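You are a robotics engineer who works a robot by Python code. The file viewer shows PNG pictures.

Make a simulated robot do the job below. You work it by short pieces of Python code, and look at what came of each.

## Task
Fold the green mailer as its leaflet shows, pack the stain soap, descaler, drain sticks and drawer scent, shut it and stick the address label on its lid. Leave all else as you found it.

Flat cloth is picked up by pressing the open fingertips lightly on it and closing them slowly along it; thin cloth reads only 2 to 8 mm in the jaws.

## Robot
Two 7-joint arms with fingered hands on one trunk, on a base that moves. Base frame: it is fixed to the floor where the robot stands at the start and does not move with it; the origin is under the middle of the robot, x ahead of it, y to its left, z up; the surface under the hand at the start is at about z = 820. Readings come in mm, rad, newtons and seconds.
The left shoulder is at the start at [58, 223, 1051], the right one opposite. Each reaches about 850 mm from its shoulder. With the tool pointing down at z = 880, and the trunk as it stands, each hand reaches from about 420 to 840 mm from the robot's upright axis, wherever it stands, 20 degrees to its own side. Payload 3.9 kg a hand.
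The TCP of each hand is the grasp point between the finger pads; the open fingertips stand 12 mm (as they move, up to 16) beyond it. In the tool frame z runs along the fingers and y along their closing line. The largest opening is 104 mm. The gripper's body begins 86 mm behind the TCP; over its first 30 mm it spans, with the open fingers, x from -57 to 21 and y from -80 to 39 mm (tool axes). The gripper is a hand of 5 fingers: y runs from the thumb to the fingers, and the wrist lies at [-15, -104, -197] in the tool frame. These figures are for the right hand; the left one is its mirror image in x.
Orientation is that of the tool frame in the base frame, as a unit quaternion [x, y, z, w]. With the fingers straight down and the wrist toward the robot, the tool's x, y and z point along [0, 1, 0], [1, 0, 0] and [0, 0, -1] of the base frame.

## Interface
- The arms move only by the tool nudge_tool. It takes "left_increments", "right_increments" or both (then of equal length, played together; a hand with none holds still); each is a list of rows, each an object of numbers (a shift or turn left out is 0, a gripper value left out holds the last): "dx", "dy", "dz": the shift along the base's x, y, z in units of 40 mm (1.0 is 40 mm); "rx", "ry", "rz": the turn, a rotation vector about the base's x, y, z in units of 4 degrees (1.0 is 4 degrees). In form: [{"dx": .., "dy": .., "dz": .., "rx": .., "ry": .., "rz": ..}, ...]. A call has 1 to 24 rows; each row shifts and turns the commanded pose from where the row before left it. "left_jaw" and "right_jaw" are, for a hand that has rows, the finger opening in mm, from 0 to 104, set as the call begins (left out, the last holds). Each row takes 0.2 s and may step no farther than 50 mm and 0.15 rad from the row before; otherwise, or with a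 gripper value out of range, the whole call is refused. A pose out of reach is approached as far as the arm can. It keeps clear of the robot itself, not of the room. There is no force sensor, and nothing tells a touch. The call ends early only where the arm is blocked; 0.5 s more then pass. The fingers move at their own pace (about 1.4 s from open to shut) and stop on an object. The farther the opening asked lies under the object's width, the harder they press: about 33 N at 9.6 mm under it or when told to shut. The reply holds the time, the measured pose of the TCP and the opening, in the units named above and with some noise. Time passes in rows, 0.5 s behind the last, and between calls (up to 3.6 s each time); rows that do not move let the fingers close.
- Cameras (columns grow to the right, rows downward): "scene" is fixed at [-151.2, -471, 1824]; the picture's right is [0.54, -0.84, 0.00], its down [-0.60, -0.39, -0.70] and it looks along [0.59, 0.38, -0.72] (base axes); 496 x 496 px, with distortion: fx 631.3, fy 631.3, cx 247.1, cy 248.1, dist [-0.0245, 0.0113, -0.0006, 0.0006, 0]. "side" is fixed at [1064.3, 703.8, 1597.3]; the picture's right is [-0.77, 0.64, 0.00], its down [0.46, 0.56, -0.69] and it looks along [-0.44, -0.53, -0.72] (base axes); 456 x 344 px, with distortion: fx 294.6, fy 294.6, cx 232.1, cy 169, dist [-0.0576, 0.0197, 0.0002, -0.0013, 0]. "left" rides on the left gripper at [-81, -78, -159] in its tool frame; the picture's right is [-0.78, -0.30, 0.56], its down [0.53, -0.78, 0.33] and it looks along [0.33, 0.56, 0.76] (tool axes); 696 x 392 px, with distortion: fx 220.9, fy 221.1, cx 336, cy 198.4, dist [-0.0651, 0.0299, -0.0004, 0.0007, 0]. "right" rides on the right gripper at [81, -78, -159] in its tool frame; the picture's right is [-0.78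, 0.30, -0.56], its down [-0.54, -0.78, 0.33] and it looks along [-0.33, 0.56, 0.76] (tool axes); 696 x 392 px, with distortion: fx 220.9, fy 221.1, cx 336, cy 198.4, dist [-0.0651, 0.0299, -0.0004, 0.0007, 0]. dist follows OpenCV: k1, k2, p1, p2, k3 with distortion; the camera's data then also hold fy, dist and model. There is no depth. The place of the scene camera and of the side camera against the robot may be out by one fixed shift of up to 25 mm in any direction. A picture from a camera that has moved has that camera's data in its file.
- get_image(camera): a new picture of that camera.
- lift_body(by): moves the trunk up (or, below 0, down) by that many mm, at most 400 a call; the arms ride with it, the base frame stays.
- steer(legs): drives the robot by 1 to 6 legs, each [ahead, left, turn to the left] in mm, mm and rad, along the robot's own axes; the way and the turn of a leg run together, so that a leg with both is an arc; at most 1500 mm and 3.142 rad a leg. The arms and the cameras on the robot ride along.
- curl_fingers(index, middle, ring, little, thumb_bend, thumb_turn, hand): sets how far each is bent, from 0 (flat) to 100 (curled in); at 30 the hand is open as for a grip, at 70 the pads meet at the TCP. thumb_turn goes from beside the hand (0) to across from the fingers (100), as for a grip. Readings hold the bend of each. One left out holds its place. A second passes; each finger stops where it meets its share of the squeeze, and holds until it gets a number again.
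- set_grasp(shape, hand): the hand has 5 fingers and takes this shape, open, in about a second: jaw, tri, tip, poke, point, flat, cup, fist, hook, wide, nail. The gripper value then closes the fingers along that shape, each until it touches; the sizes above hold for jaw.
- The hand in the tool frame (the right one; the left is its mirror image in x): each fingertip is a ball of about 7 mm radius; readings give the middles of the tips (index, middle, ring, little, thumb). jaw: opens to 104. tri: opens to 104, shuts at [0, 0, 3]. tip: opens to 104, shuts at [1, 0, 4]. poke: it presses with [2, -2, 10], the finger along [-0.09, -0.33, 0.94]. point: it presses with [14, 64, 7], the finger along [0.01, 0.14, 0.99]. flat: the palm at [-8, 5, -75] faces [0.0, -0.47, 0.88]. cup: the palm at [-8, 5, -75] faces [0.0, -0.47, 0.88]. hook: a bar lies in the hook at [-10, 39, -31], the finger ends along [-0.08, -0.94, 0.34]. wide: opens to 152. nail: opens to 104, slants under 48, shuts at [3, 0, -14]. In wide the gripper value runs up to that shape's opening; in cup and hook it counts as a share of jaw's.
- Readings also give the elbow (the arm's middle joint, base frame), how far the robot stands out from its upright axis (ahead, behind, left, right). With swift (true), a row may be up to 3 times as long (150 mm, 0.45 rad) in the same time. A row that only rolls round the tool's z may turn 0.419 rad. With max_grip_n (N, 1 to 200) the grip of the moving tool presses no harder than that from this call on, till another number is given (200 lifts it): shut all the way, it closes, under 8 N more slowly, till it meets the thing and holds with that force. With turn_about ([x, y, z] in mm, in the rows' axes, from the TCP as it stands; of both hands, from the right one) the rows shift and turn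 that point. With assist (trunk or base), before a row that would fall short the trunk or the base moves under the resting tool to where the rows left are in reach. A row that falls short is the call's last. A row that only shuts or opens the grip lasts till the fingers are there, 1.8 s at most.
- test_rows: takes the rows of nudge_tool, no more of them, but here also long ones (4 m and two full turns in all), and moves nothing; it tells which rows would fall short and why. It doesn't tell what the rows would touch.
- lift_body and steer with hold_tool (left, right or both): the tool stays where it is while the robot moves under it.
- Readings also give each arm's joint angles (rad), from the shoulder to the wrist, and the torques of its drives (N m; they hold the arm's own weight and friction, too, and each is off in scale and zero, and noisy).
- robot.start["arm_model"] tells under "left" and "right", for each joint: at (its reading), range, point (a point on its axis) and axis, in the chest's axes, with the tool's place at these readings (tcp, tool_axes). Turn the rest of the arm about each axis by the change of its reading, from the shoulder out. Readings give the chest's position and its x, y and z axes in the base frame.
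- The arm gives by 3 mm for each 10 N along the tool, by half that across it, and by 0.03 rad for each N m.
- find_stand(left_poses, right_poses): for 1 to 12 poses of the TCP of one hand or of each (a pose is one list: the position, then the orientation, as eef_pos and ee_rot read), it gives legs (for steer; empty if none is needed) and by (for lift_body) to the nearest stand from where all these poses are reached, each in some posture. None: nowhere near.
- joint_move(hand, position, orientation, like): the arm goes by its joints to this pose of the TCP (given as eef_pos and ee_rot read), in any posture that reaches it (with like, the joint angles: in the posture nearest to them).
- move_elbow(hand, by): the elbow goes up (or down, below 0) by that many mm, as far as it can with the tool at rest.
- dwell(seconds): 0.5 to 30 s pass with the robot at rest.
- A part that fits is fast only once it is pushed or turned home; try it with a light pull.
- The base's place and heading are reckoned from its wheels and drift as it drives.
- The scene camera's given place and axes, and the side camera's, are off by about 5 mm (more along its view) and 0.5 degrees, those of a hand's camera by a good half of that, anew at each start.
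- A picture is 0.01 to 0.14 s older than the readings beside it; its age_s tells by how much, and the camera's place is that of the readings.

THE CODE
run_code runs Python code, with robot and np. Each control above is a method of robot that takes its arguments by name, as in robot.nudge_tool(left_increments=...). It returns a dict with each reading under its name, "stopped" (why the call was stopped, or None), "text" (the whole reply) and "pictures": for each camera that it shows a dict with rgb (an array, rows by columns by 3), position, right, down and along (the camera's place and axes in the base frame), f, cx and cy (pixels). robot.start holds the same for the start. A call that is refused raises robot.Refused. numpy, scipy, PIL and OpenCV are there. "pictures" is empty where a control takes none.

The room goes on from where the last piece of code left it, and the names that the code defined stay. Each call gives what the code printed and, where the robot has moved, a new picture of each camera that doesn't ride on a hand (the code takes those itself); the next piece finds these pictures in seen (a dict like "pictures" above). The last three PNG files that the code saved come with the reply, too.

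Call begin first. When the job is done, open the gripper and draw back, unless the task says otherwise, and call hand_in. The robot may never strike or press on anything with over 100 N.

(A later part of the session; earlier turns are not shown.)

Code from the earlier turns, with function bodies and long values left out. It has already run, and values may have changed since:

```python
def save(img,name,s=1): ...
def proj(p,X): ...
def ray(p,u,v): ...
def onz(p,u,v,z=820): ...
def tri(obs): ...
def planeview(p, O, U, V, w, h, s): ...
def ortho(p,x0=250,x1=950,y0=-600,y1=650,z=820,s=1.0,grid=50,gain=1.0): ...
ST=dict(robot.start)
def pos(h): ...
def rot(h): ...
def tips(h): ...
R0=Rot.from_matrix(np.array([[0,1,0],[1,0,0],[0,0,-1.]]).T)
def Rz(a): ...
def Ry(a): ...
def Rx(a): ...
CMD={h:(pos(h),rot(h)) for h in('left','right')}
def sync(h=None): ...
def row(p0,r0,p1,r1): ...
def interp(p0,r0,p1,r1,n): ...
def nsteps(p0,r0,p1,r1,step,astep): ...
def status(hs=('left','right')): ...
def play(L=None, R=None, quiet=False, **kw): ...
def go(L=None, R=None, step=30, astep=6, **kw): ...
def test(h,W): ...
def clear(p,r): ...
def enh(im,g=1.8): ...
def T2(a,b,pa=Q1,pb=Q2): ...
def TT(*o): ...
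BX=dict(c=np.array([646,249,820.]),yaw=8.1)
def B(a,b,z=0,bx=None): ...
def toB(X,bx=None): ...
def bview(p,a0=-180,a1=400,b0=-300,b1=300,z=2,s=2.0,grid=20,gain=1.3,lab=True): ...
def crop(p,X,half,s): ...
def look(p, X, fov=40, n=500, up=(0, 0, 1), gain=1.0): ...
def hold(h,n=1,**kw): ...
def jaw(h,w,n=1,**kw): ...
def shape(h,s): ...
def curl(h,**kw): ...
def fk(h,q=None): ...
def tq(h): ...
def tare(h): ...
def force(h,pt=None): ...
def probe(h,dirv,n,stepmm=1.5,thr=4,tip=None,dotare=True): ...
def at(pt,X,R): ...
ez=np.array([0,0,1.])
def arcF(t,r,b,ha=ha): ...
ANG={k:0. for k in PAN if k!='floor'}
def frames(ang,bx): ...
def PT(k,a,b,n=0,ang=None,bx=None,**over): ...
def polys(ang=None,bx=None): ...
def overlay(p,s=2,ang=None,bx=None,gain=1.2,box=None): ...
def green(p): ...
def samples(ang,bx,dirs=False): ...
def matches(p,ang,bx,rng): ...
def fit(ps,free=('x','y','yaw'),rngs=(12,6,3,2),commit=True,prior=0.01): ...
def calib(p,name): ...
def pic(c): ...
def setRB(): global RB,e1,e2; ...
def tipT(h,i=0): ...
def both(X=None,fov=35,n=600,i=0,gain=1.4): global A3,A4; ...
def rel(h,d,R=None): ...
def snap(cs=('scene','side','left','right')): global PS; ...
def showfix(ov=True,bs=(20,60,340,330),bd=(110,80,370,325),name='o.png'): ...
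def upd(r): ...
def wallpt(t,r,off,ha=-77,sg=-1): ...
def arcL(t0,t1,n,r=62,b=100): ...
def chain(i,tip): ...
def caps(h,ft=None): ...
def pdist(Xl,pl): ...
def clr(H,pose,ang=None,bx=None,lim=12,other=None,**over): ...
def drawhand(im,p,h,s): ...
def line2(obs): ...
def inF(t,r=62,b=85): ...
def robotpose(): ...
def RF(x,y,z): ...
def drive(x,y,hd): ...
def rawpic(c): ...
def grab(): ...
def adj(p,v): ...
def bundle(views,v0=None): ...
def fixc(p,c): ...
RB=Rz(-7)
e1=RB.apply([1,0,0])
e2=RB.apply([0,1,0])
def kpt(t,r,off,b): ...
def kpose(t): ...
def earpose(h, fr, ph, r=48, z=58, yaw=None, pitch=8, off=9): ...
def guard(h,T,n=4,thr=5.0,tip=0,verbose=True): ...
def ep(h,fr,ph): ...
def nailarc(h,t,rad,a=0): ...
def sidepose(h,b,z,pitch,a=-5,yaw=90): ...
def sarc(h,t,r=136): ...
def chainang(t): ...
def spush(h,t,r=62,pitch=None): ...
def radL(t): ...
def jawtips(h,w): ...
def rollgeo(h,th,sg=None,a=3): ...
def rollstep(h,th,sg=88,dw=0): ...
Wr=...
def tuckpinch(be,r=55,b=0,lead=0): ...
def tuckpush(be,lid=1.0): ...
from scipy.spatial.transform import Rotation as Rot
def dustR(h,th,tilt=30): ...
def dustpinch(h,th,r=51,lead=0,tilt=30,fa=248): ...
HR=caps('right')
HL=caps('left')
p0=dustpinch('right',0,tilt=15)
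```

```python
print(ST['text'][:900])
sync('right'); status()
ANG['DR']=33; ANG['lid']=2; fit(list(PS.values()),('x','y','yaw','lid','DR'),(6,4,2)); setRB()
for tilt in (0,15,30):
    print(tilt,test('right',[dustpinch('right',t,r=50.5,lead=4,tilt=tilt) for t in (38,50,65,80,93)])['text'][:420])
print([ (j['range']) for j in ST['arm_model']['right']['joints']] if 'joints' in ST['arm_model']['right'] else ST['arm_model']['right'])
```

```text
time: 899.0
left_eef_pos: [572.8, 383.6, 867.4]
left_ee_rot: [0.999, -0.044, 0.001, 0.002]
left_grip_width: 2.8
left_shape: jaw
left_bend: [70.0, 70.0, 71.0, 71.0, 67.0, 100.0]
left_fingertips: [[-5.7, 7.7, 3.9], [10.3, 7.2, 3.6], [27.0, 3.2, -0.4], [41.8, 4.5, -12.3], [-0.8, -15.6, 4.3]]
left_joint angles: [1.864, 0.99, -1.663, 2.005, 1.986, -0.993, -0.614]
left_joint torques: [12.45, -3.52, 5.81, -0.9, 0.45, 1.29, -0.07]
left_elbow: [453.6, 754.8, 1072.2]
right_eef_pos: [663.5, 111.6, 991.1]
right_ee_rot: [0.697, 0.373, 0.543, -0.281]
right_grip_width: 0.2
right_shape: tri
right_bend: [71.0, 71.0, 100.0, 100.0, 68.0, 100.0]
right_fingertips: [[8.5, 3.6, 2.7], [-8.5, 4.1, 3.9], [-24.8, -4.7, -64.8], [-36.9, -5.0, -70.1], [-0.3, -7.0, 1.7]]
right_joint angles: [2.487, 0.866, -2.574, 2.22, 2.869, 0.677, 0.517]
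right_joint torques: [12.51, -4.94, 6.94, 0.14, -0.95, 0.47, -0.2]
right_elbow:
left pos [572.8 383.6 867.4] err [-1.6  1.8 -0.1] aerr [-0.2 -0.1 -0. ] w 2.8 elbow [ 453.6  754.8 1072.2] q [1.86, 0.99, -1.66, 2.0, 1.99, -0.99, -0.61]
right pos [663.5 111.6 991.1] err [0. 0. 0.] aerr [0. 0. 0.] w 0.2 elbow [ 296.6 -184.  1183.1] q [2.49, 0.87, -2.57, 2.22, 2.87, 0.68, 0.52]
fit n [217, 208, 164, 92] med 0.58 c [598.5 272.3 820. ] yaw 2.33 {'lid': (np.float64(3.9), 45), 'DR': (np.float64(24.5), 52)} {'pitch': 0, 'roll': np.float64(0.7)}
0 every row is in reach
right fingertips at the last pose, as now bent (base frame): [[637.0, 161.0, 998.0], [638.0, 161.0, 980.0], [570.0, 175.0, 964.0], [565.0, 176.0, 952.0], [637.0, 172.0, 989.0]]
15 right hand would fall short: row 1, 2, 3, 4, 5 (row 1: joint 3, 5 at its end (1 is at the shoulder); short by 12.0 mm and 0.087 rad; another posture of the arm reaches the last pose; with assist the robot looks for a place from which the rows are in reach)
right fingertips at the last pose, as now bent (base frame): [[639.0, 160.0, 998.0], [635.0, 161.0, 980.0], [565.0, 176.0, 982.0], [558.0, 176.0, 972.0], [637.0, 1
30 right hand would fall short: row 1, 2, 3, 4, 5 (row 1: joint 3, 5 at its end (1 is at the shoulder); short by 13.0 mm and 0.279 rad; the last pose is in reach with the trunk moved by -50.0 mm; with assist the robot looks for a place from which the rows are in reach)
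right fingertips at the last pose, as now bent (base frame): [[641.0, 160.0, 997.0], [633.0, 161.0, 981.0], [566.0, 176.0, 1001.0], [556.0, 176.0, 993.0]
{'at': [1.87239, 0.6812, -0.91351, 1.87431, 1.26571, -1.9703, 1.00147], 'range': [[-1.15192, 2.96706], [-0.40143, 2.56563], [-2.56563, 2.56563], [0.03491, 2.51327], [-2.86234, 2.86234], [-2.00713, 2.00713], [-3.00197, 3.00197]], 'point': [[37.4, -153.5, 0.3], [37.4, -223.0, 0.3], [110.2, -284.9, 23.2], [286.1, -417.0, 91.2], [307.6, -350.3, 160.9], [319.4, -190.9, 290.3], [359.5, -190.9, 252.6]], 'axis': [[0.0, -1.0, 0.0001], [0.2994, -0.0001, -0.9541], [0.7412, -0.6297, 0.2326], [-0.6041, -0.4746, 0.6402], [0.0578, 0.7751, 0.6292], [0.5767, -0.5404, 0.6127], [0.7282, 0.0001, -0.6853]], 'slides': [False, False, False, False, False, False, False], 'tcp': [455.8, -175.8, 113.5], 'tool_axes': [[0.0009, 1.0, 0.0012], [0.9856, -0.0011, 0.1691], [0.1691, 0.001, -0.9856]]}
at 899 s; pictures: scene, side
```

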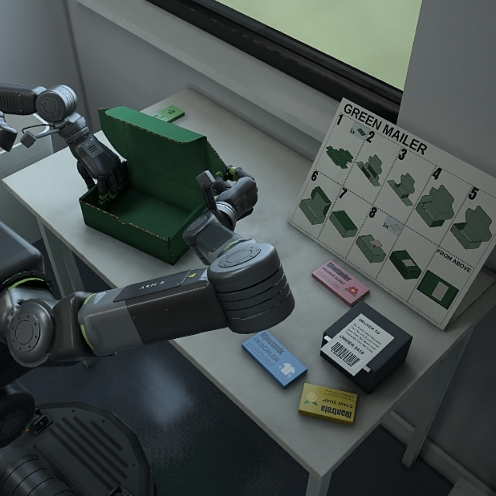

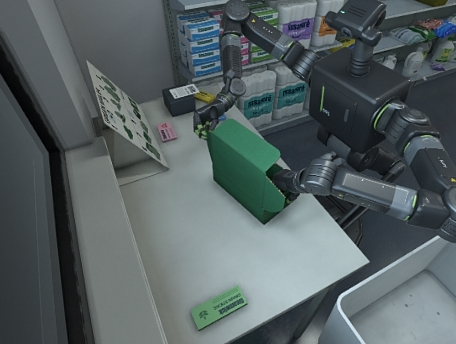

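```python
go(R=dustpinch('right',20,lead=6,tilt=15),quiet=True)
jaw('right',36,4); status(('right',))
snap(); ANG['DR']=8; fit(list(PS.values()),('x','y','yaw','lid','DR'),(10,6,4,2)); setRB()
d0=ANG['DR']
for tilt in (5,0,-8):
    rows=[dustpinch('right',d0,lead=12,tilt=t) for t in np.linspace(12,tilt,4)]+[dustpinch('right',t,r=50.5,lead=10,tilt=tilt) for t in np.linspace(d0+5,93,15)]
    print(tilt,test('right',rows)['text'][:300])
showfix()
```

```text
right pos [671.1 113.6 989.5] err [ 2.2  1.3 -1.5] aerr [ 0.3  0.4 -0.1] w 38.3 elbow [ 287.6 -199.7 1156.2] q [2.39, 0.96, -2.46, 2.09, 2.65, 0.36, 0.6]
fit n [270, 208, 142, 127] med 0.53 c [594.9 267.6 820. ] yaw 0.85 {'lid': (np.float64(3.6), 60), 'DR': (np.float64(8.8), 56)} {'pitch': 0, 'roll': np.float64(0.7)}
5 right hand would fall short: row 10, 11, 12, 13, 14, 15, 16, 17, 18, 19 (row 10: joint 3, 5 at its end (1 is at the shoulder); short by 4.0 mm and 0.087 rad; another posture of the arm reaches the last pose; with assist the robot looks for a place from which the rows are in reach)
right fingertips a
0 every row is in reach
right fingertips at the last pose, as now bent (base frame): [[627.0, 134.0, 999.0], [627.0, 134.0, 981.0], [576.0, 178.0, 965.0], [569.0, 181.0, 954.0], [636.0, 185.0, 989.0]]
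-8 every row is in reach
right fingertips at the last pose, as now bent (base frame): [[626.0, 135.0, 999.0], [628.0, 134.0, 981.0], [580.0, 177.0, 957.0], [575.0, 179.0, 945.0], [636.0, 185.0, 989.0]]
at 902 s; pictures: scene, side, o.png
```

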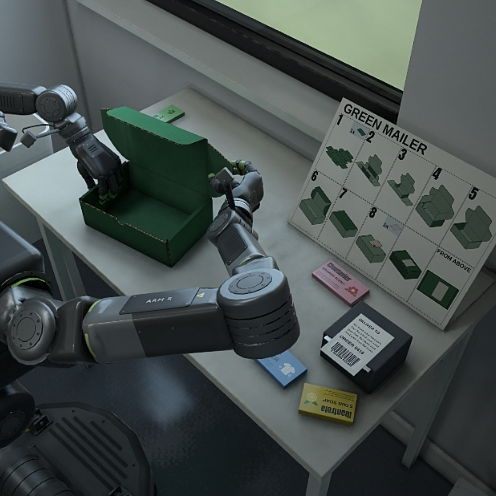

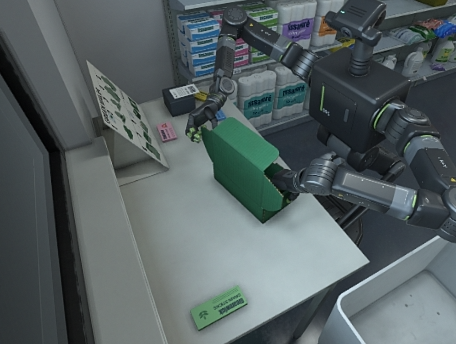

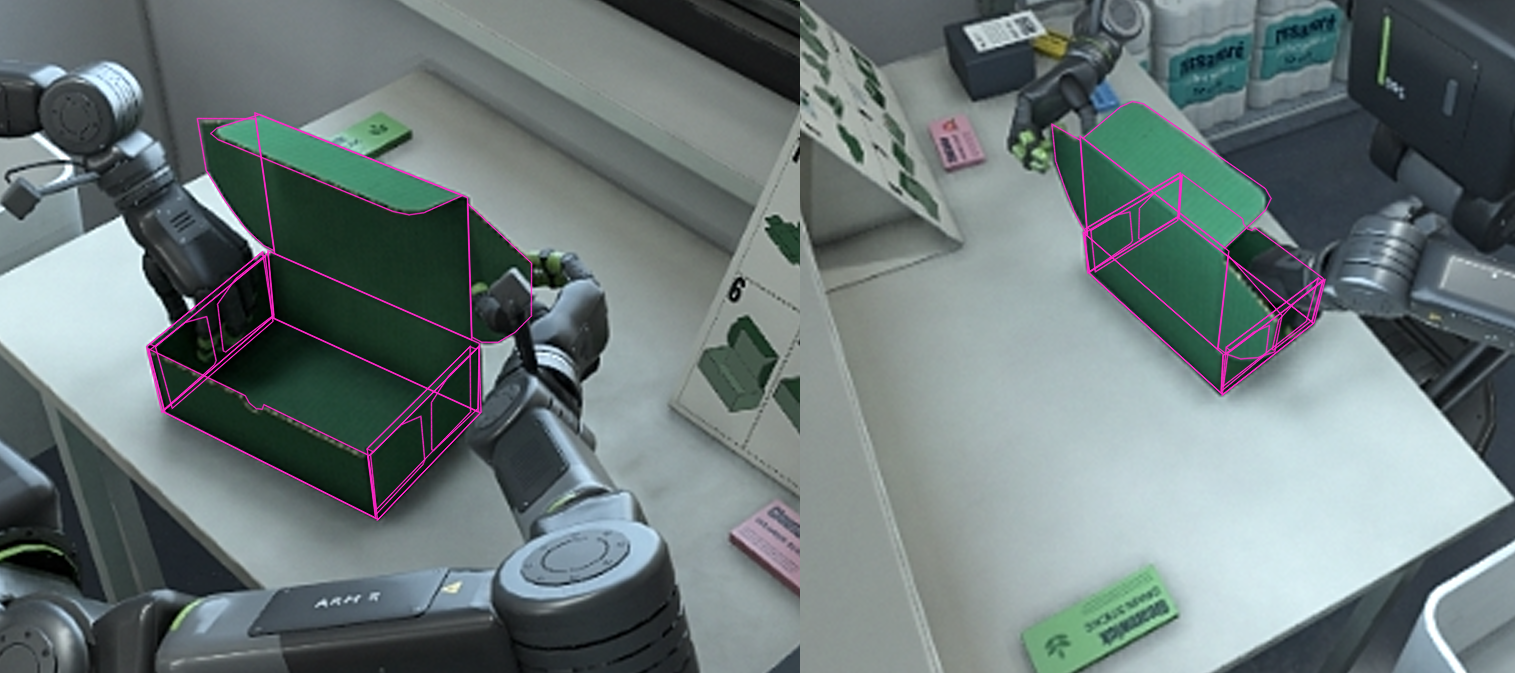

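```python
BX['roll']=0
go(R=dustpinch('right',d0,lead=6,tilt=-5),quiet=True)
jaw('right',0,5); hold('right',3); print(np.array(ST['right_fingertips'])[[0,1,4]])
def swing(h,Ts,tilt=-5,r=50.5):
    for T in Ts:
        play(**{('L' if h=='left' else 'R'):[dustpinch(h,t,r=r,lead=min(6+t*0.1,9),tilt=tilt) for t in T]},quiet=True)
        e=RB.inv().apply(pos(h)-CMD[h][0])
        print(T[-1],toB(pos(h)),e,np.round(ST[h+'_joint angles'],2),ST['stopped'])
        if np.linalg.norm(e)>6: sync(h); return False
    return True
swing('right',([14,20,26,32],[38,44,50,56],[62,68,74,80],[85,89,93]))
snap(); ANG['DR']=88; fit(list(PS.values()),('x','y','yaw','lid','DR'),(10,6,4,2)); showfix()
save(overlay(PS['right'],gain=1.4),'r.png')
```

```text
[[ 7.6  3.4  2.8]
 [-9.   1.7  3. ]
 [ 0.5 -9.2  2.4]]
32 [  56.7 -156.4  171.4] [ 2.2 -1.3 -0.8] [ 1.7  1.1 -1.8  2.3  2.6  0.9  0.4] None
56 [  40.4 -139.2  170.4] [ 1.8  0.3 -2. ] [ 1.6  0.8 -1.8  2.4  2.8  1.7  0.2] None
STOPPED: stopped in row 4 (right hand): the arm was blocked; the commanded pose is now the measured one
right pos [632.  144.8 992.7] err [ 4.9 -4.4  0.3] aerr [-1.1  0.6  5.8] w 0.0 elbow [394.5 -70.9 882.9] q [1.15, 0.42, -1.34, 2.24, 2.46, 2.01, -0.33]
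80 [  35.3 -123.3  172.7] [0. 0. 0.] [ 1.1  0.4 -1.3  2.2  2.5  2.  -0.3] stopped in row 4 (right hand): the arm was blocked; the commanded pose is now the measured one
Traceback (most recent call last):
  File "code128", line 12, in <module>
    swing('right',([14,20,26,32],[38,44,50,56],[62,68,74,80],[85,89,93]))
    ~~~~~^^^^^^^^^^^^^^^^^^^^^^^^^^^^^^^^^^^^^^^^^^^^^^^^^^^^^^^^^^^^^^^^
  File "code128", line 7, in swing
    play(**{('L' if h=='left' else 'R'):[dustpinch(h,t,r=r,lead=min(6+t*0.1,9),tilt=tilt) for t in T]},quiet=True)
    ~~~~^^^^^^^^^^^^^^^^^^^^^^^^^^^^^^^^^^^^^^^^^^^^^^^^^^^^^^^^^^^^^^^^^^^^^^^^^^^^^^^^^^^^^^^^^^^^^^^^^^^^^^^^^^
  File "code3", line 44, in play
    res=upd(robot.nudge_tool(**a,**kw))
            ~~~~~~~~~~~~~~~~^^^^^^^^^^
Refused: row 1 steps farther than a row can; nothing moved
at 911 s; pictures: scene, side
```

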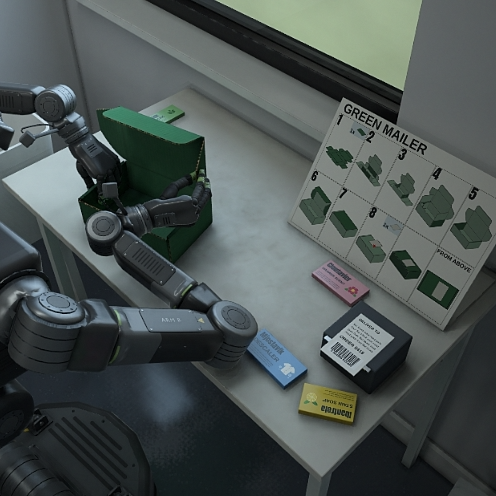

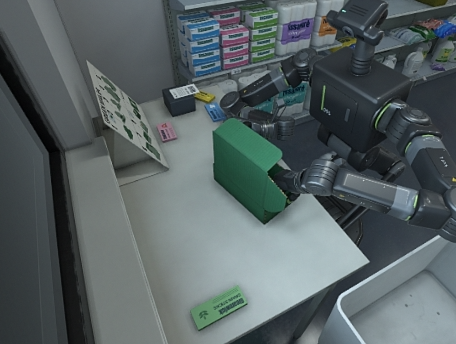

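```python
print(ST['right_joint torques'])
sync('right')
go(R=dustpinch('right',62,r=50.5,lead=6,tilt=-5),quiet=True,astep=4); status(('right',))
upd(robot.move_elbow(hand='right',by=80)); sync('right'); status(('right',)); print(ST['right_joint torques'])
snap(); ANG['DR']=60; fit(list(PS.values()),('x','y','yaw','lid','DR'),(10,6,4,2)); showfix()
```

```text
[12.55, -0.72, 5.4, 3.57, -0.98, -0.53, -0.15]
STOPPED: stopped in row 3 (right hand): the arm was blocked; the commanded pose is now the measured one
right pos [632.2 141.4 993.6] err [-0.5  8.1  1.2] aerr [ -0.9   0.3 -12.9] w 0.0 elbow [388.  -82.4 880.5] q [1.14, 0.46, -1.33, 2.26, 2.48, 1.96, -0.31]
right pos [632.2 141.4 993.6] err [0. 0. 0.] aerr [0. 0. 0.] w 0.0 elbow [388.  -82.4 880.5] q [1.14, 0.46, -1.33, 2.26, 2.48, 1.96, -0.31]
right pos [632.5 141.2 994. ] err [0. 0. 0.] aerr [0. 0. 0.] w 0.0 elbow [400.4 -87.5 905.6] q [1.23, 0.47, -1.42, 2.26, 2.54, 2.01, -0.24]
[13.44, -0.7, 5.99, 3.28, -1.0, -0.15, -0.19]
fit n [199, 230, 88, 36] med 0.44 c [596.8 269.3 820. ] yaw 1.93 {'lid': (np.float64(4.0), 54), 'DR': (np.float64(72.6), 52)} {'pitch': 0, 'roll': 0}
at 913 s; pictures: scene, side, o.png
```

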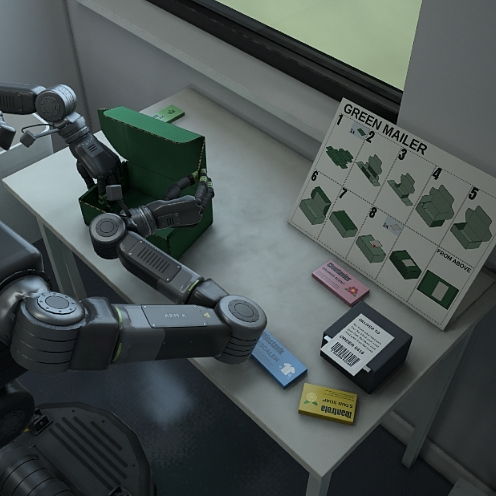

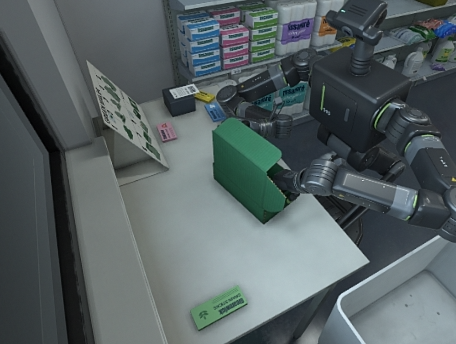

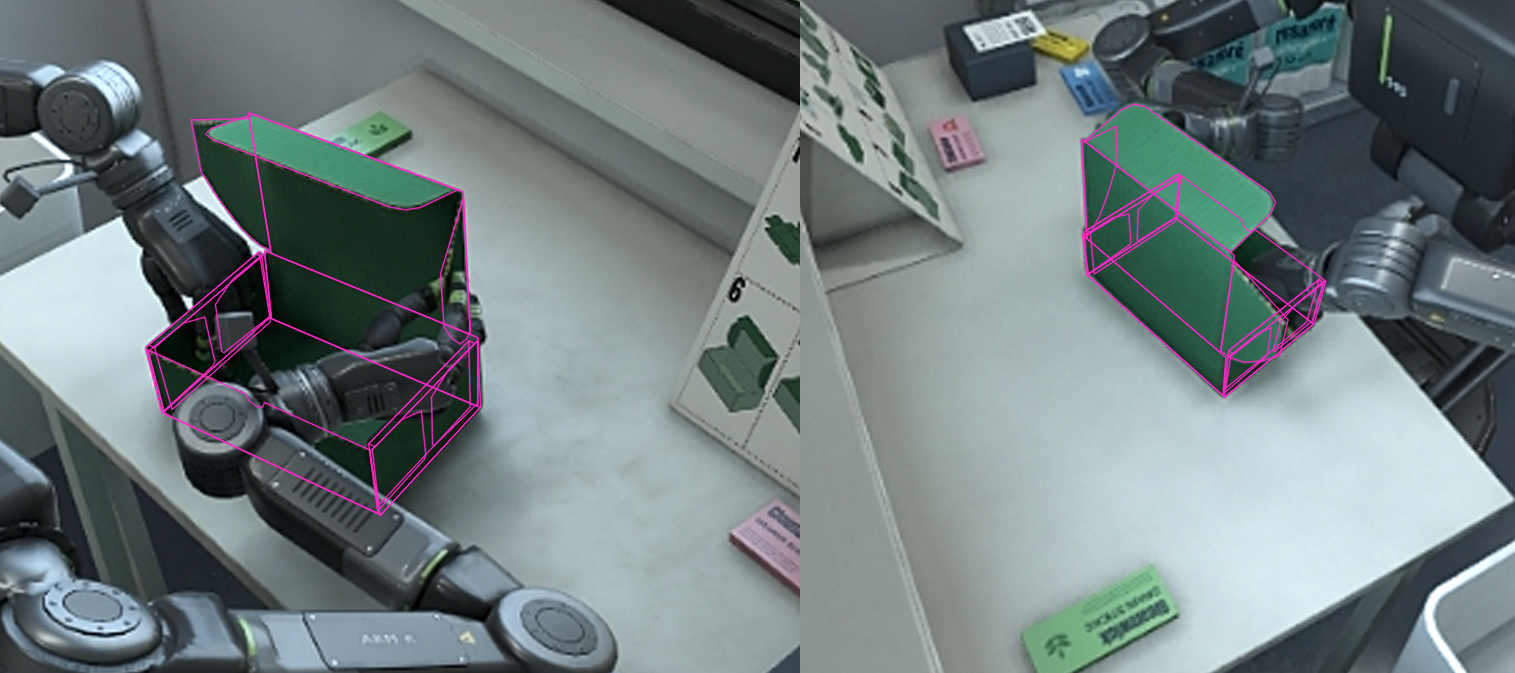

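```python
setRB()
upd(robot.lift_body(by=100,hold_tool='both')); print(ST['text'][:200] if ST['stopped'] else '', ST['stopped']); sync(); status(); print(ST['chest position'],ST['trunk travel left (down, up)'])
```

```text
None
left pos [573.2 384.9 867.2] err [0. 0. 0.] aerr [0. 0. 0.] w 3.2 elbow [ 444.1  736.2 1140. ] q [1.56, 0.9, -1.78, 1.83, 1.93, -0.82, -0.8]
right pos [632.5 142.7 992.1] err [0. 0. 0.] aerr [0. 0. 0.] w 0.0 elbow [346.9 -81.7 987.8] q [1.0, 0.48, -1.57, 2.0, 2.46, 1.86, 0.05]
[120.2, 312.7, 1158.3] [-275.0, 116.0]
at 915 s; pictures: scene, side
```

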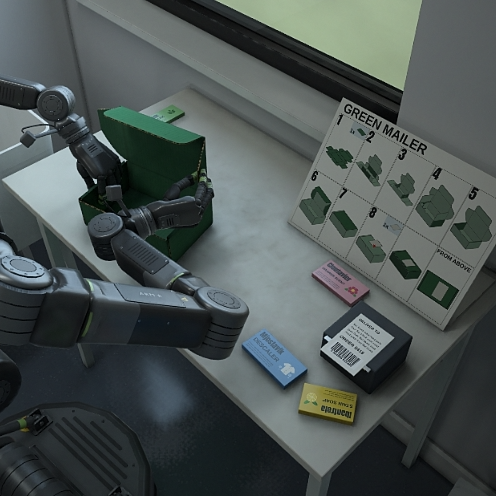

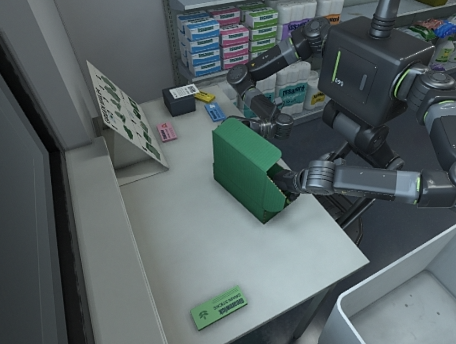

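```python
Rc=CMD['right'][1]
print((Rc*dustR('right',0,-5).inv()).as_rotvec(degrees=True))
for t,dy in ((78,1),(83,3),(88,5),(92,6)):
    ps=at(np.array([0,0,3.]),PT('DR',248,-(110+50.5),0,DR=t),Rz(-dy)*Rc)
    play(R=[ps],quiet=True)
    print(t,toB(pos('right')),RB.inv().apply(pos('right')-CMD['right'][0]),ST['right_elbow'],ST['right_joint angles'][5],ST['stopped'])
    if ST['right_elbow'][2]<940 or ST['stopped']: break
snap(); ANG['DR']=88; fit(list(PS.values()),('x','y','yaw','lid','DR'),(10,6,4,2)); showfix()
```

```text
[ -0.9  -0.3 -82.1]
78 [  30.4 -122.1  173.6] [ 0.2 -1.2  1.5] [348.4, -74.1, 976.7] 1.869 None
83 [  30.5 -118.   174. ] [ 1.1 -1.6  1.9] [349.9, -61.4, 968.7] 1.897 None
88 [  28.3 -113.8  175. ] [-0.7 -1.9  2.9] [349.8, -54.2, 960.7] 1.925 None
92 [  29.5 -110.3  175.2] [ 0.4 -2.   3.1] [346.4, -41.0, 951.3] 1.923 None
fit n [209, 234, 104, 18] med 0.56 c [599.5 274.4 820. ] yaw 3.11 {'lid': (np.float64(5.9), 64), 'DR': (np.float64(87.0), 53)} {'pitch': 0, 'roll': 0}
at 918 s; pictures: scene, side, o.png
```

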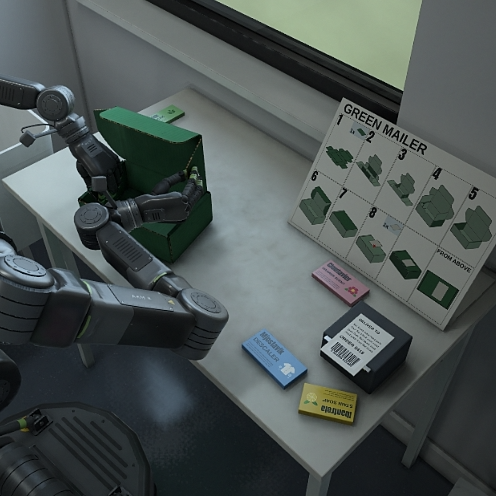

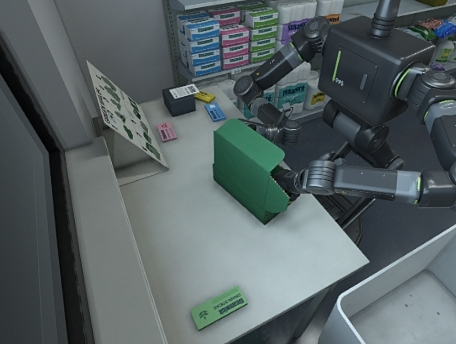

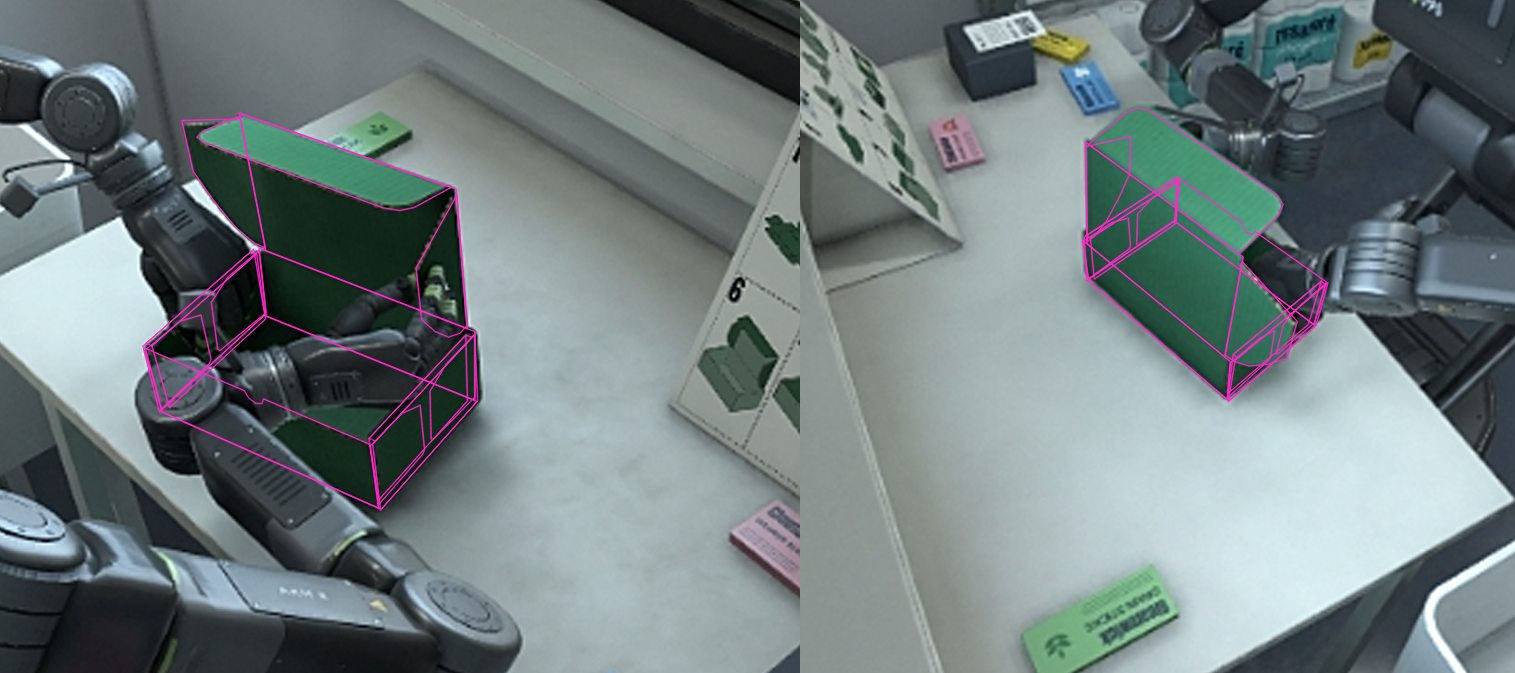

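```python
def dense(h,W,step=25,astep=5):
    out=[]; cur=CMD[h]
    for w in W:
        dr=(w[1]*cur[1].inv()).as_rotvec()
        n=max(1,int(np.ceil(max(np.linalg.norm(np.asarray(w[0])-cur[0])/step,np.degrees(np.linalg.norm(dr))/astep))))
        for i in range(1,n+1):
            out.append((cur[0]+(np.asarray(w[0])-cur[0])*i/n,Rot.from_rotvec(dr*i/n)*cur[1]))
        cur=(np.asarray(w[0],float),w[1])
    return out
def sgo(h,W,chunk=3,zmin=935,step=25,astep=5,tol=8,**kw):
    if isinstance(W,tuple): W=[W]
    D=dense(h,W,step,astep); k='L' if h=='left' else 'R'
    for i in range(0,len(D),chunk):
        play(**{k:D[i:i+chunk]},quiet=True,**kw); kw={}
        e=np.linalg.norm(pos(h)-CMD[h][0]); ae=np.degrees((rot(h)*CMD[h][1].inv()).magnitude())
        if ST['stopped'] or e>tol or ae>4:
            print('SGO stop',i,len(D),e,ae,ST['stopped']); sync(h); status((h,)); return False
        if ST[h+'_elbow'][2]<zmin:
            print('elbow low',ST[h+'_elbow']); upd(robot.move_elbow(hand=h,by=90)); print(' ->',ST[h+'_elbow'])
            if ST[h+'_elbow'][2]<zmin: status((h,)); return False
    return True
c=CMD['right']
ok=sgo('right',[(c[0]-e2*12+e1*1,Rz(9)*c[1]),(c[0]-e2*23+e1*5,Rz(18)*c[1])],chunk=2)
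jaw('right',42,3)
c=CMD['right']
if ok: ok=sgo('right',[(c[0]-c[1].apply([0,0,45]),c[1])],chunk=2)
status()
snap(); ANG['DR']=62; fit(list(PS.values()),('x','y','yaw','lid','DR'),(10,6,4,2)); setRB(); showfix()
```

```text
left pos [573.  384.1 867.8] err [-0.2 -0.8  0.6] aerr [-0.  -0.1  0. ] w 3.0 elbow [ 438.5  737.5 1139.2] q [1.56, 0.9, -1.78, 1.82, 1.93, -0.81, -0.81]
right pos [593.6 121.3 991.6] err [-0.1 -1.1  3. ] aerr [ 0.1 -0.2  0.1] w 42.4 elbow [ 262.8 -140.7  959.6] q [0.74, 0.72, -1.37, 2.2, 2.31, 1.51, 0.0]
fit n [214, 228, 112, 79] med 0.51 c [595.9 269.3 820. ] yaw 1.4 {'lid': (np.float64(3.9), 70), 'DR': (np.float64(60.0), 76)} {'pitch': 0, 'roll': 0}
at 922 s; pictures: scene, side, o.png
```

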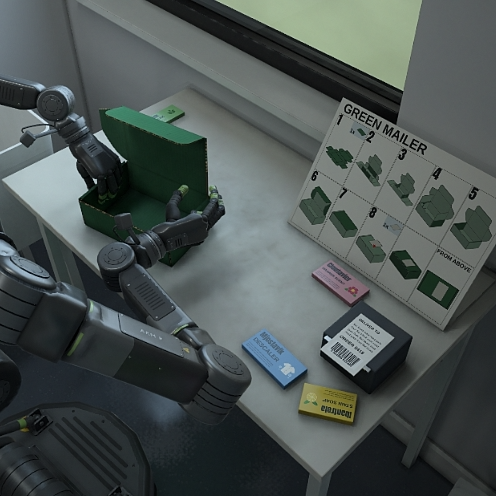

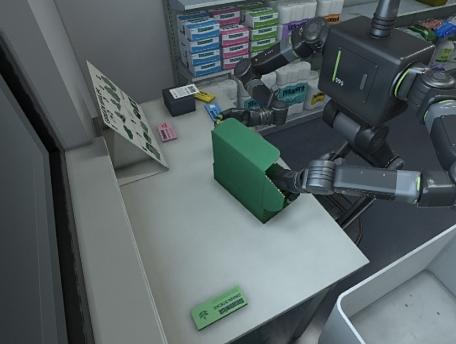

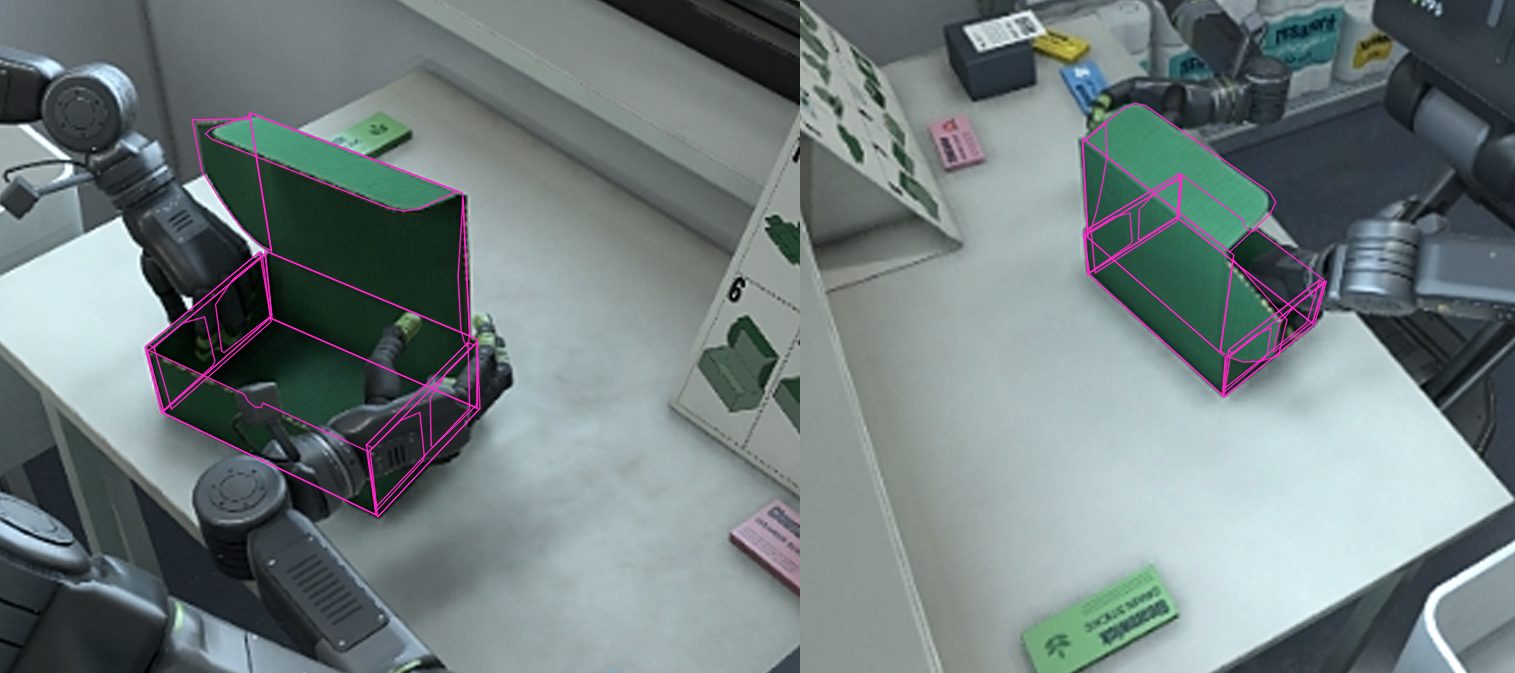

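```python
c=CMD['right']
ok=sgo('right',[(c[0]-e2*70+ez*40-e1*5,Rz(20)*c[1])],chunk=3)
status(('right',))
tgt=(B(-30,-250,215),RB*Rz(60)*R0)
print(test('right',dense('right',[tgt],40,7))['text'][:400])
```

```text
right pos [ 588.4   50.4 1029.5] err [-2.  -1.9  0.9] aerr [ 0.3 -0.1  0. ] w 42.4 elbow [ 180.  -225.7 1067.7] q [0.84, 1.21, -1.31, 2.25, 2.36, 0.87, 0.37]
every row is in reach
right fingertips at the last pose, as now bent (base frame): [[577.0, 46.0, 1032.0], [593.0, 37.0, 1032.0], [591.0, -1.0, 1092.0], [600.0, -7.0, 1098.0], [558.0, -9.0, 1033.0]]
at 924 s; pictures: scene, side
```

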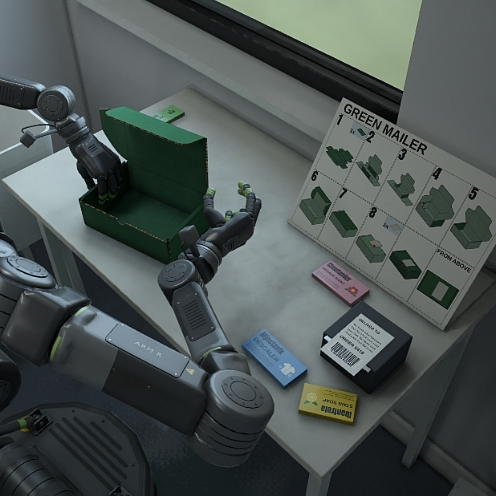

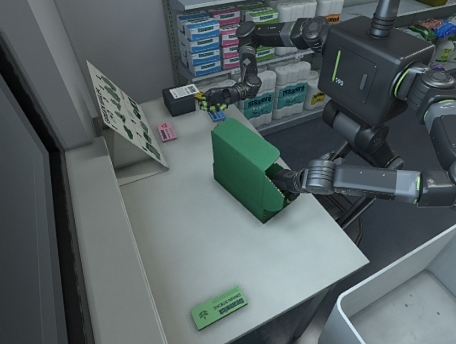

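```python
ok=sgo('right',[tgt],chunk=3); status(('right',))
shape('right','jaw'); jaw('right',70,3)
jaw('left',40,4)
sgo('left',[rel('left',ez*85),(B(-20,200,170),RB*Rz(-90)*R0)],chunk=6)
snap(); fit(list(PS.values()),('x','y','yaw','lid','DR','tuck','F','DL'),(10,6,4,2)); setRB(); showfix()
HR=caps('right')
Wr=[(B(-70,-120,150),RB*Rz(40)*R0),(B(-45,-30,115),RB*Rz(28)*R0),(B(-10,-22,100),RB*Rz(28)*R0),(B(-4,-22,60),RB*Rz(28)*R0),(B(-4,-22,17),RB*Rz(28)*R0)]
for w in dense('right',Wr,30,10): print(toB(w[0]),clr(HR,w,lim=18))
print(test('right',Wr)['text'][:200])
```

```text
right pos [ 570.8   18.4 1034.4] err [-1.2 -0.3 -0.6] aerr [-0.3  0.2  0.1] w 42.4 elbow [ 257.2 -195.8 1262.3] q [2.24, 0.97, -2.18, 1.7, -0.82, 0.95, 2.37]
Traceback (most recent call last):
  File "code134", line 5, in <module>
    sgo('left',[rel('left',ez*85),(B(-20,200,170),RB*Rz(-90)*R0)],chunk=6)
    ~~~^^^^^^^^^^^^^^^^^^^^^^^^^^^^^^^^^^^^^^^^^^^^^^^^^^^^^^^^^^^^^^^^^^^
  File "code132", line 13, in sgo
    D=dense(h,W,step,astep); k='L' if h=='left' else 'R'
  File "code132", line 5, in dense
    dr=(w[1]*cur[1].inv()).as_rotvec()
        ~~~~^~~~~~~~~~~~~
TypeError: unsupported operand type(s) for *: 'NoneType' and 'scipy.spatial.transform._rotation.Rotation'
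at 939 s; pictures: scene, side
```

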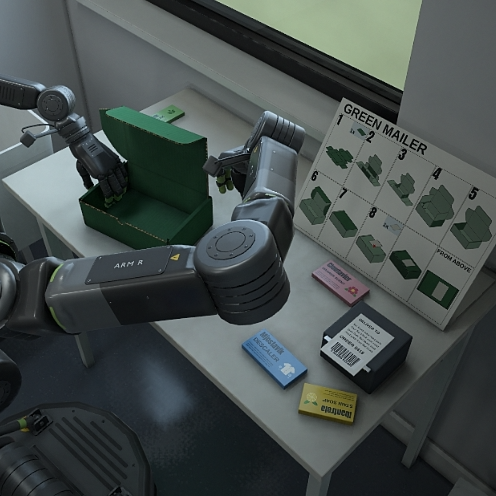

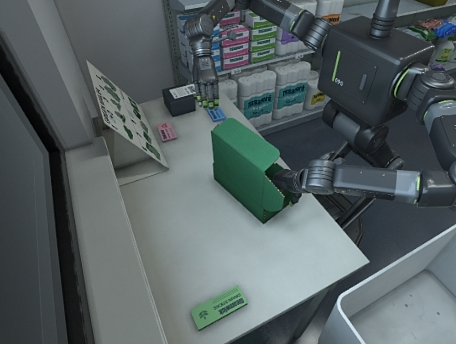

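```python
_dense=dense
def dense(h,W,step=25,astep=5):
    R=CMD[h][1]; W2=[]
    for w in W:
        if w[1] is not None: R=w[1]
        W2.append((w[0],R))
    return _dense(h,W2,step,astep)
sgo('left',[rel('left',ez*85),(B(-20,200,170),RB*Rz(-90)*R0)],chunk=6)
P=np.array([500,-50,1130.]); Rp=RB*Rz(60)*R0
sgo('right',[(P,Rp)],chunk=6); status(('right',))
q=np.array(ST['right_joint angles']); like=[2.0,1.1,-1.5,1.8,2.0,-1.2,-0.2]
try:
    upd(robot.joint_move(hand='right',position=P.tolist(),orientation=Rp.as_quat().tolist(),like=like)); print(ST['stopped'])
except robot.Refused as e: print('refused',e)
sync('right'); status()
```

```text
right pos [ 498.7  -48.5 1129.4] err [-1.3  1.5 -0.6] aerr [-0.3  0.2  0.1] w 71.0 elbow [ 178.9 -222.5 1256.5] q [2.48, 1.2, -2.13, 1.72, -0.81, 1.31, 2.39]
None
left pos [568.9 466.8 991. ] err [-2.1 -2.   1. ] aerr [-0.1 -0.1 -0.1] w 39.1 elbow [ 375.6  792.6 1184.8] q [1.8, 1.16, -1.71, 1.92, 2.08, -1.07, -0.76]
right pos [ 500.7  -49.8 1129.9] err [0. 0. 0.] aerr [0. 0. 0.] w 70.9 elbow [ 202.3 -230.5 1195.6] q [1.85, 1.23, -1.32, 1.71, 2.12, -1.5, -0.61]
at 950 s; pictures: scene, side
```

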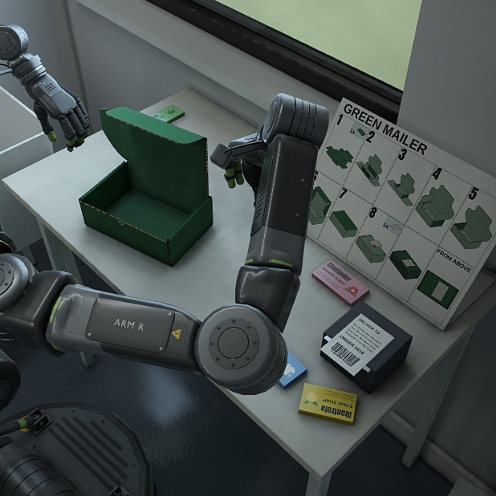

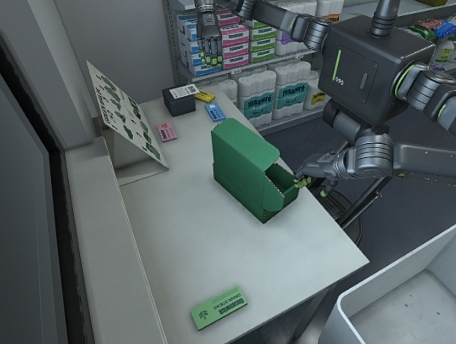

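```python
snap(); fit(list(PS.values()),('x','y','yaw','lid','DR','tuck','F','DL'),(10,6,4,2)); setRB(); showfix()
HR=caps('right')
Wr=[(B(-80,-130,170),RB*Rz(40)*R0),(B(-50,-30,118),RB*Rz(28)*R0),(B(-10,-22,100),RB*Rz(28)*R0),(B(-4,-22,60),RB*Rz(28)*R0),(B(-4,-22,18),RB*Rz(28)*R0)]
for w in dense('right',Wr,35,10): print(toB(w[0]),clr(HR,w,lim=18))
print(test('right',Wr)['text'][:200])
shape('left','flat'); curl('left',middle=90,ring=100,little=100)
print(np.array(ST['left_fingertips']),ST['left_bend'])
```

```text
fit n [339, 284, 254, 320] med 0.58 c [596.2 269.1 820. ] yaw 1.38 {'lid': (np.float64(3.5), 112), 'DR': (np.float64(64.3), 68), 'tuck': (np.float64(75.9), 120), 'F': (np.float64(85.9), 115), 'DL': (np.float64(0.5), 43)} {'pitch': 0, 'roll': 0}
[ -99.9 -289.9  289.9] {}
[ -96.6 -263.2  269.9] {}
[ -93.2 -236.6  249.9] {}
[ -89.9 -209.9  230. ] {}
[ -86.6 -183.3  210. ] {}
[ -83.3 -156.6  190. ] {}
[ -80. -130.  170.] {}
[ -72.5 -105.   157. ] {}
[-65. -80. 144.] {}
[-57.5 -55.  131. ] {}
[-50. -30. 118.] {}
[-30. -26. 109.] {}
[-10. -22. 100.] {}
[ -7. -22.  80.] {}
[ -4. -22.  60.] {'lid': (16, 'ri0')}
[ -4. -22.  39.] {'K': (16, 'ri0'), 'lid': (16, 'ri0')}
[ -4. -22.  18.] {'floor': (4, 'mi2'), 'F': (18, 'th0'), 'K': (15, 'ri0'), 'table': (7, 'mi2')}
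every row is in reach
right fingertips at the last pose, as now bent (base frame): [[626.0, 273.0, 834.0], [634.0, 258.0, 834.0], [643.0, 244.0, 838.0], [652.0, 231.0, 851.0], [555.0, 226.0, 835.0]]
[[-11.3  95.2 -22.6]
 [ 10.8  34.8  10.6]
 [ 31.3  28.1   3.9]
 [ 55.6  24.7 -11.2]
 [-40.9  56.1 -47.2]] [0.0, 46.0, 52.0, 54.0, 34.0, 17.0]
at 952 s; pictures: scene, side, o.png
```

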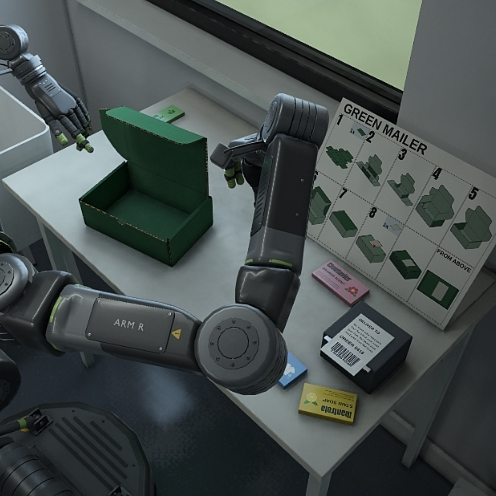

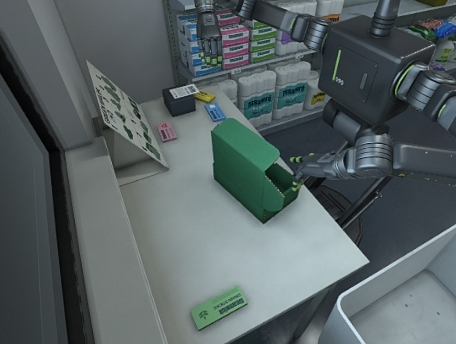

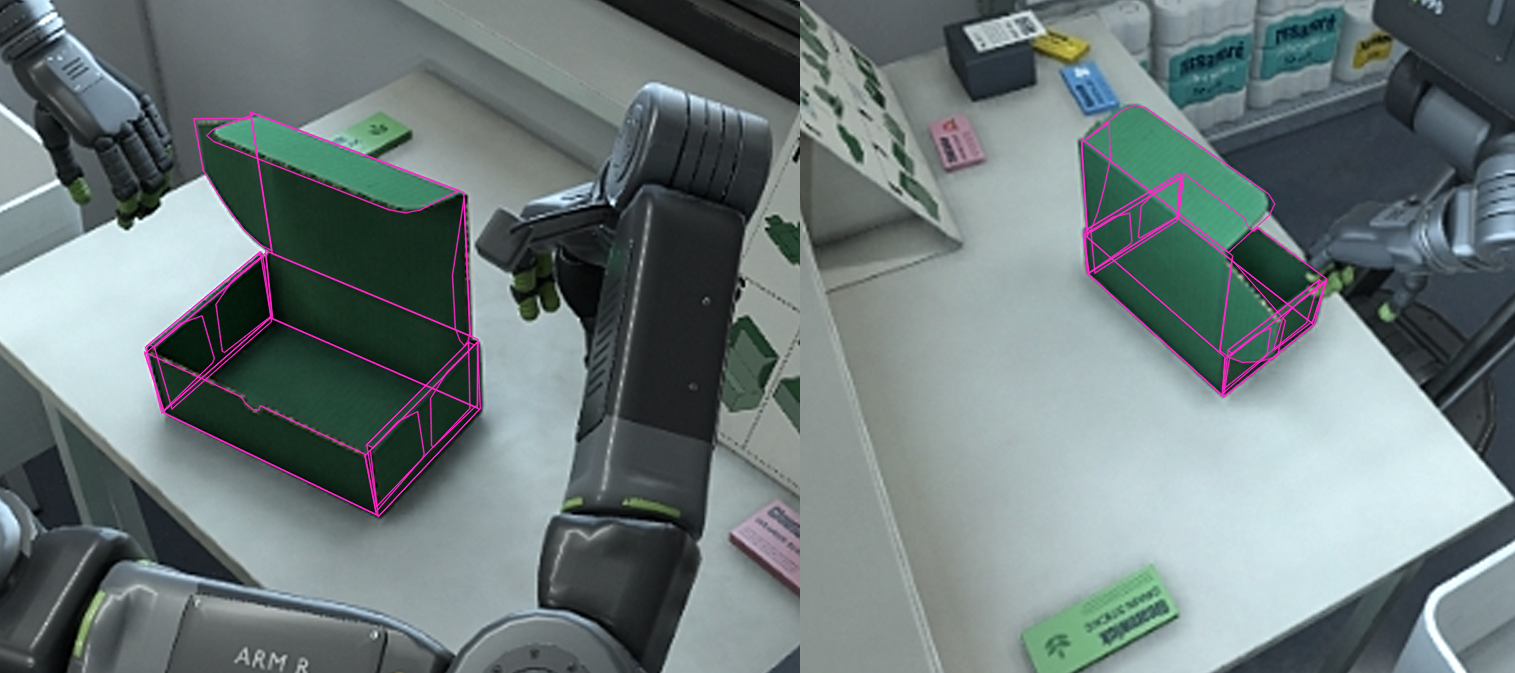

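```python
ok=sgo('right',Wr,chunk=5)
tare('right'); probe('right',-ez,8,1.8,thr=16,tip=1,dotare=False)
print(np.array(ST['left_fingertips']),ST['left_bend'])
def dustpush(h,th,r=52,fa=222,lid=None,pitch=-15,yaw=90,i=0,n=-8.5):
    sgn=1 if h=='left' else -1; k='DL' if h=='left' else 'DR'
    ov={k:th}
    if lid is not None: ov['lid']=lid
    return at(tipT(h,i),PT(k,fa,sgn*(110+r),n,**ov),RB*Rz(-sgn*yaw)*Ry(pitch)*R0)
HL=caps('left'); HR=caps('right')
p0=dustpush('left',0)
WL=[(p0[0]+e2*70-e1*60+ez*20,p0[1]),(p0[0]+e2*50+e1*14,p0[1]),(p0[0]+e1*12,p0[1])]+[dustpush('left',t) for t in (0,20,45,70,92)]
for w,t in zip(WL,(0,0,0,0,20,45,70,92)): print(toB(w[0]),toB(w[0]+w[1].apply(tipT('left',0))),clr(HL,w,lim=12,other=(HR,CMD['right']),DL=t))
print(test('left',WL)['text'][:300])
```

```text
cmd [ -4.  -22.   16.2] err [-0.9 -0.6 -1.8] tip [ 37.8 -12.8  10.1] F [-0.4 -0.5  0.9]
cmd [ -4.  -22.   14.4] err [0.7 1.1 0.7] tip [ 38.2 -11.3  11.5] F [-0.6 -0.9  2.6]
cmd [ -4.  -22.   12.6] err [0.8 1.1 2.3] tip [ 38.4 -11.1  11.8] F [-0.1  0.4  3.5]
cmd [ -4.  -22.   10.8] err [-0.5  1.8  2.3] tip [ 36.7 -10.7  10.1] F [-0.6 -0.6  7.5]
cmd [ -4. -22.   9.] err [-0.5  1.7  4. ] tip [ 36.7 -10.8  10. ] F [-1.4 -0.6  9.7]
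cmd [ -4.  -22.    7.2] err [-0.4  1.6  6. ] tip [ 36.8 -10.9  10.3] F [-1.3 -1.5 12.3]
cmd [ -4.  -22.    5.4] err [-0.5  1.6  7.8] tip [ 36.8 -10.9  10.5] F [-4.2 -3.4 17.3]
[[-12.3  97.2 -25.3]
 [  9.1 -13.8 -38.6]
 [ 25.   -9.5 -63. ]
 [ 38.6 -11.4 -67.3]
 [-40.9  56.1 -47.2]] [0.0, 90.0, 100.0, 100.0, 34.0, 17.0]
[ 43.8 319.3 116.6] [ 31.5 232.  166.2] {}
[117.8 299.3  96.6] [105.5 212.  146.2] {}
[115.8 249.3  96.6] [103.5 162.  146.2] {'DL': (11, 'ix1')}
[103.8 249.3  96.6] [ 91.5 162.  146.2] {'DL': (-1, 'ix1')}
[ 85.5 249.1  96.8] [ 73.2 161.8 146.4] {'DL': (0, 'ix2')}
[ 64.5 240.1  97. ] [ 52.2 152.8 146.6] {'DL': (0, 'ix2')}
[ 49.4 223.1  97.1] [ 37.1 135.8 146.7] {'DL': (0, 'ix2')}
[ 43.  204.   97.1] [ 30.7 116.7 146.7] {'DL': (0, 'ix2')}
every row is in reach
left fingertips at the last pose, as now bent (base frame): [[624.0, 385.0, 967.0], [642.0, 497.0, 952.0], [658.0, 499.0, 976.0], [672.0, 502.0, 980.0], [594.0, 430.0, 978.0]]
at 963 s; pictures: scene, side
```

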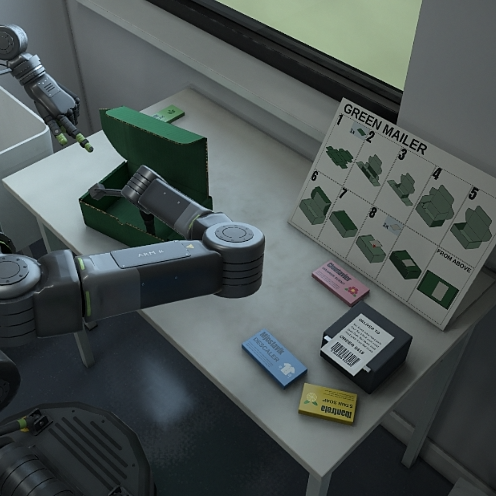

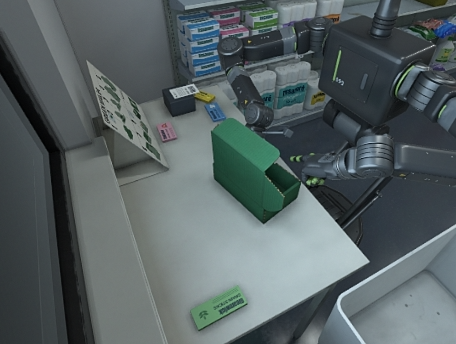

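```python
ok=sgo('left',WL[:3],chunk=5); status(('left',))
if ok: ok=sgo('left',[dustpush('left',t) for t in (0,8,16,24,32,40,48)],chunk=4)
snap(); ANG['DL']=35; fit(list(PS.values()),('x','y','yaw','lid','DL'),(14,8,4,2)); showfix()
save(overlay(PS['right'],gain=1.6),'r.png')
```

```text
left pos [704.6 520.2 917.8] err [-1.4 -1.   1.2] aerr [ 0.2 -0.3 -0.1] w 39.5 elbow [ 429.3  750.2 1133.6] q [1.5, 0.96, -1.63, 1.15, 2.48, -1.18, -1.48]
fit n [223, 265, 139, 124] med 0.51 c [595.  269.8 820. ] yaw 0.68 {'lid': (np.float64(17.7), 70), 'DL': (np.float64(28.7), 37)} {'pitch': 0, 'roll': 0}
at 971 s; pictures: scene, side, o.png, r.png
```

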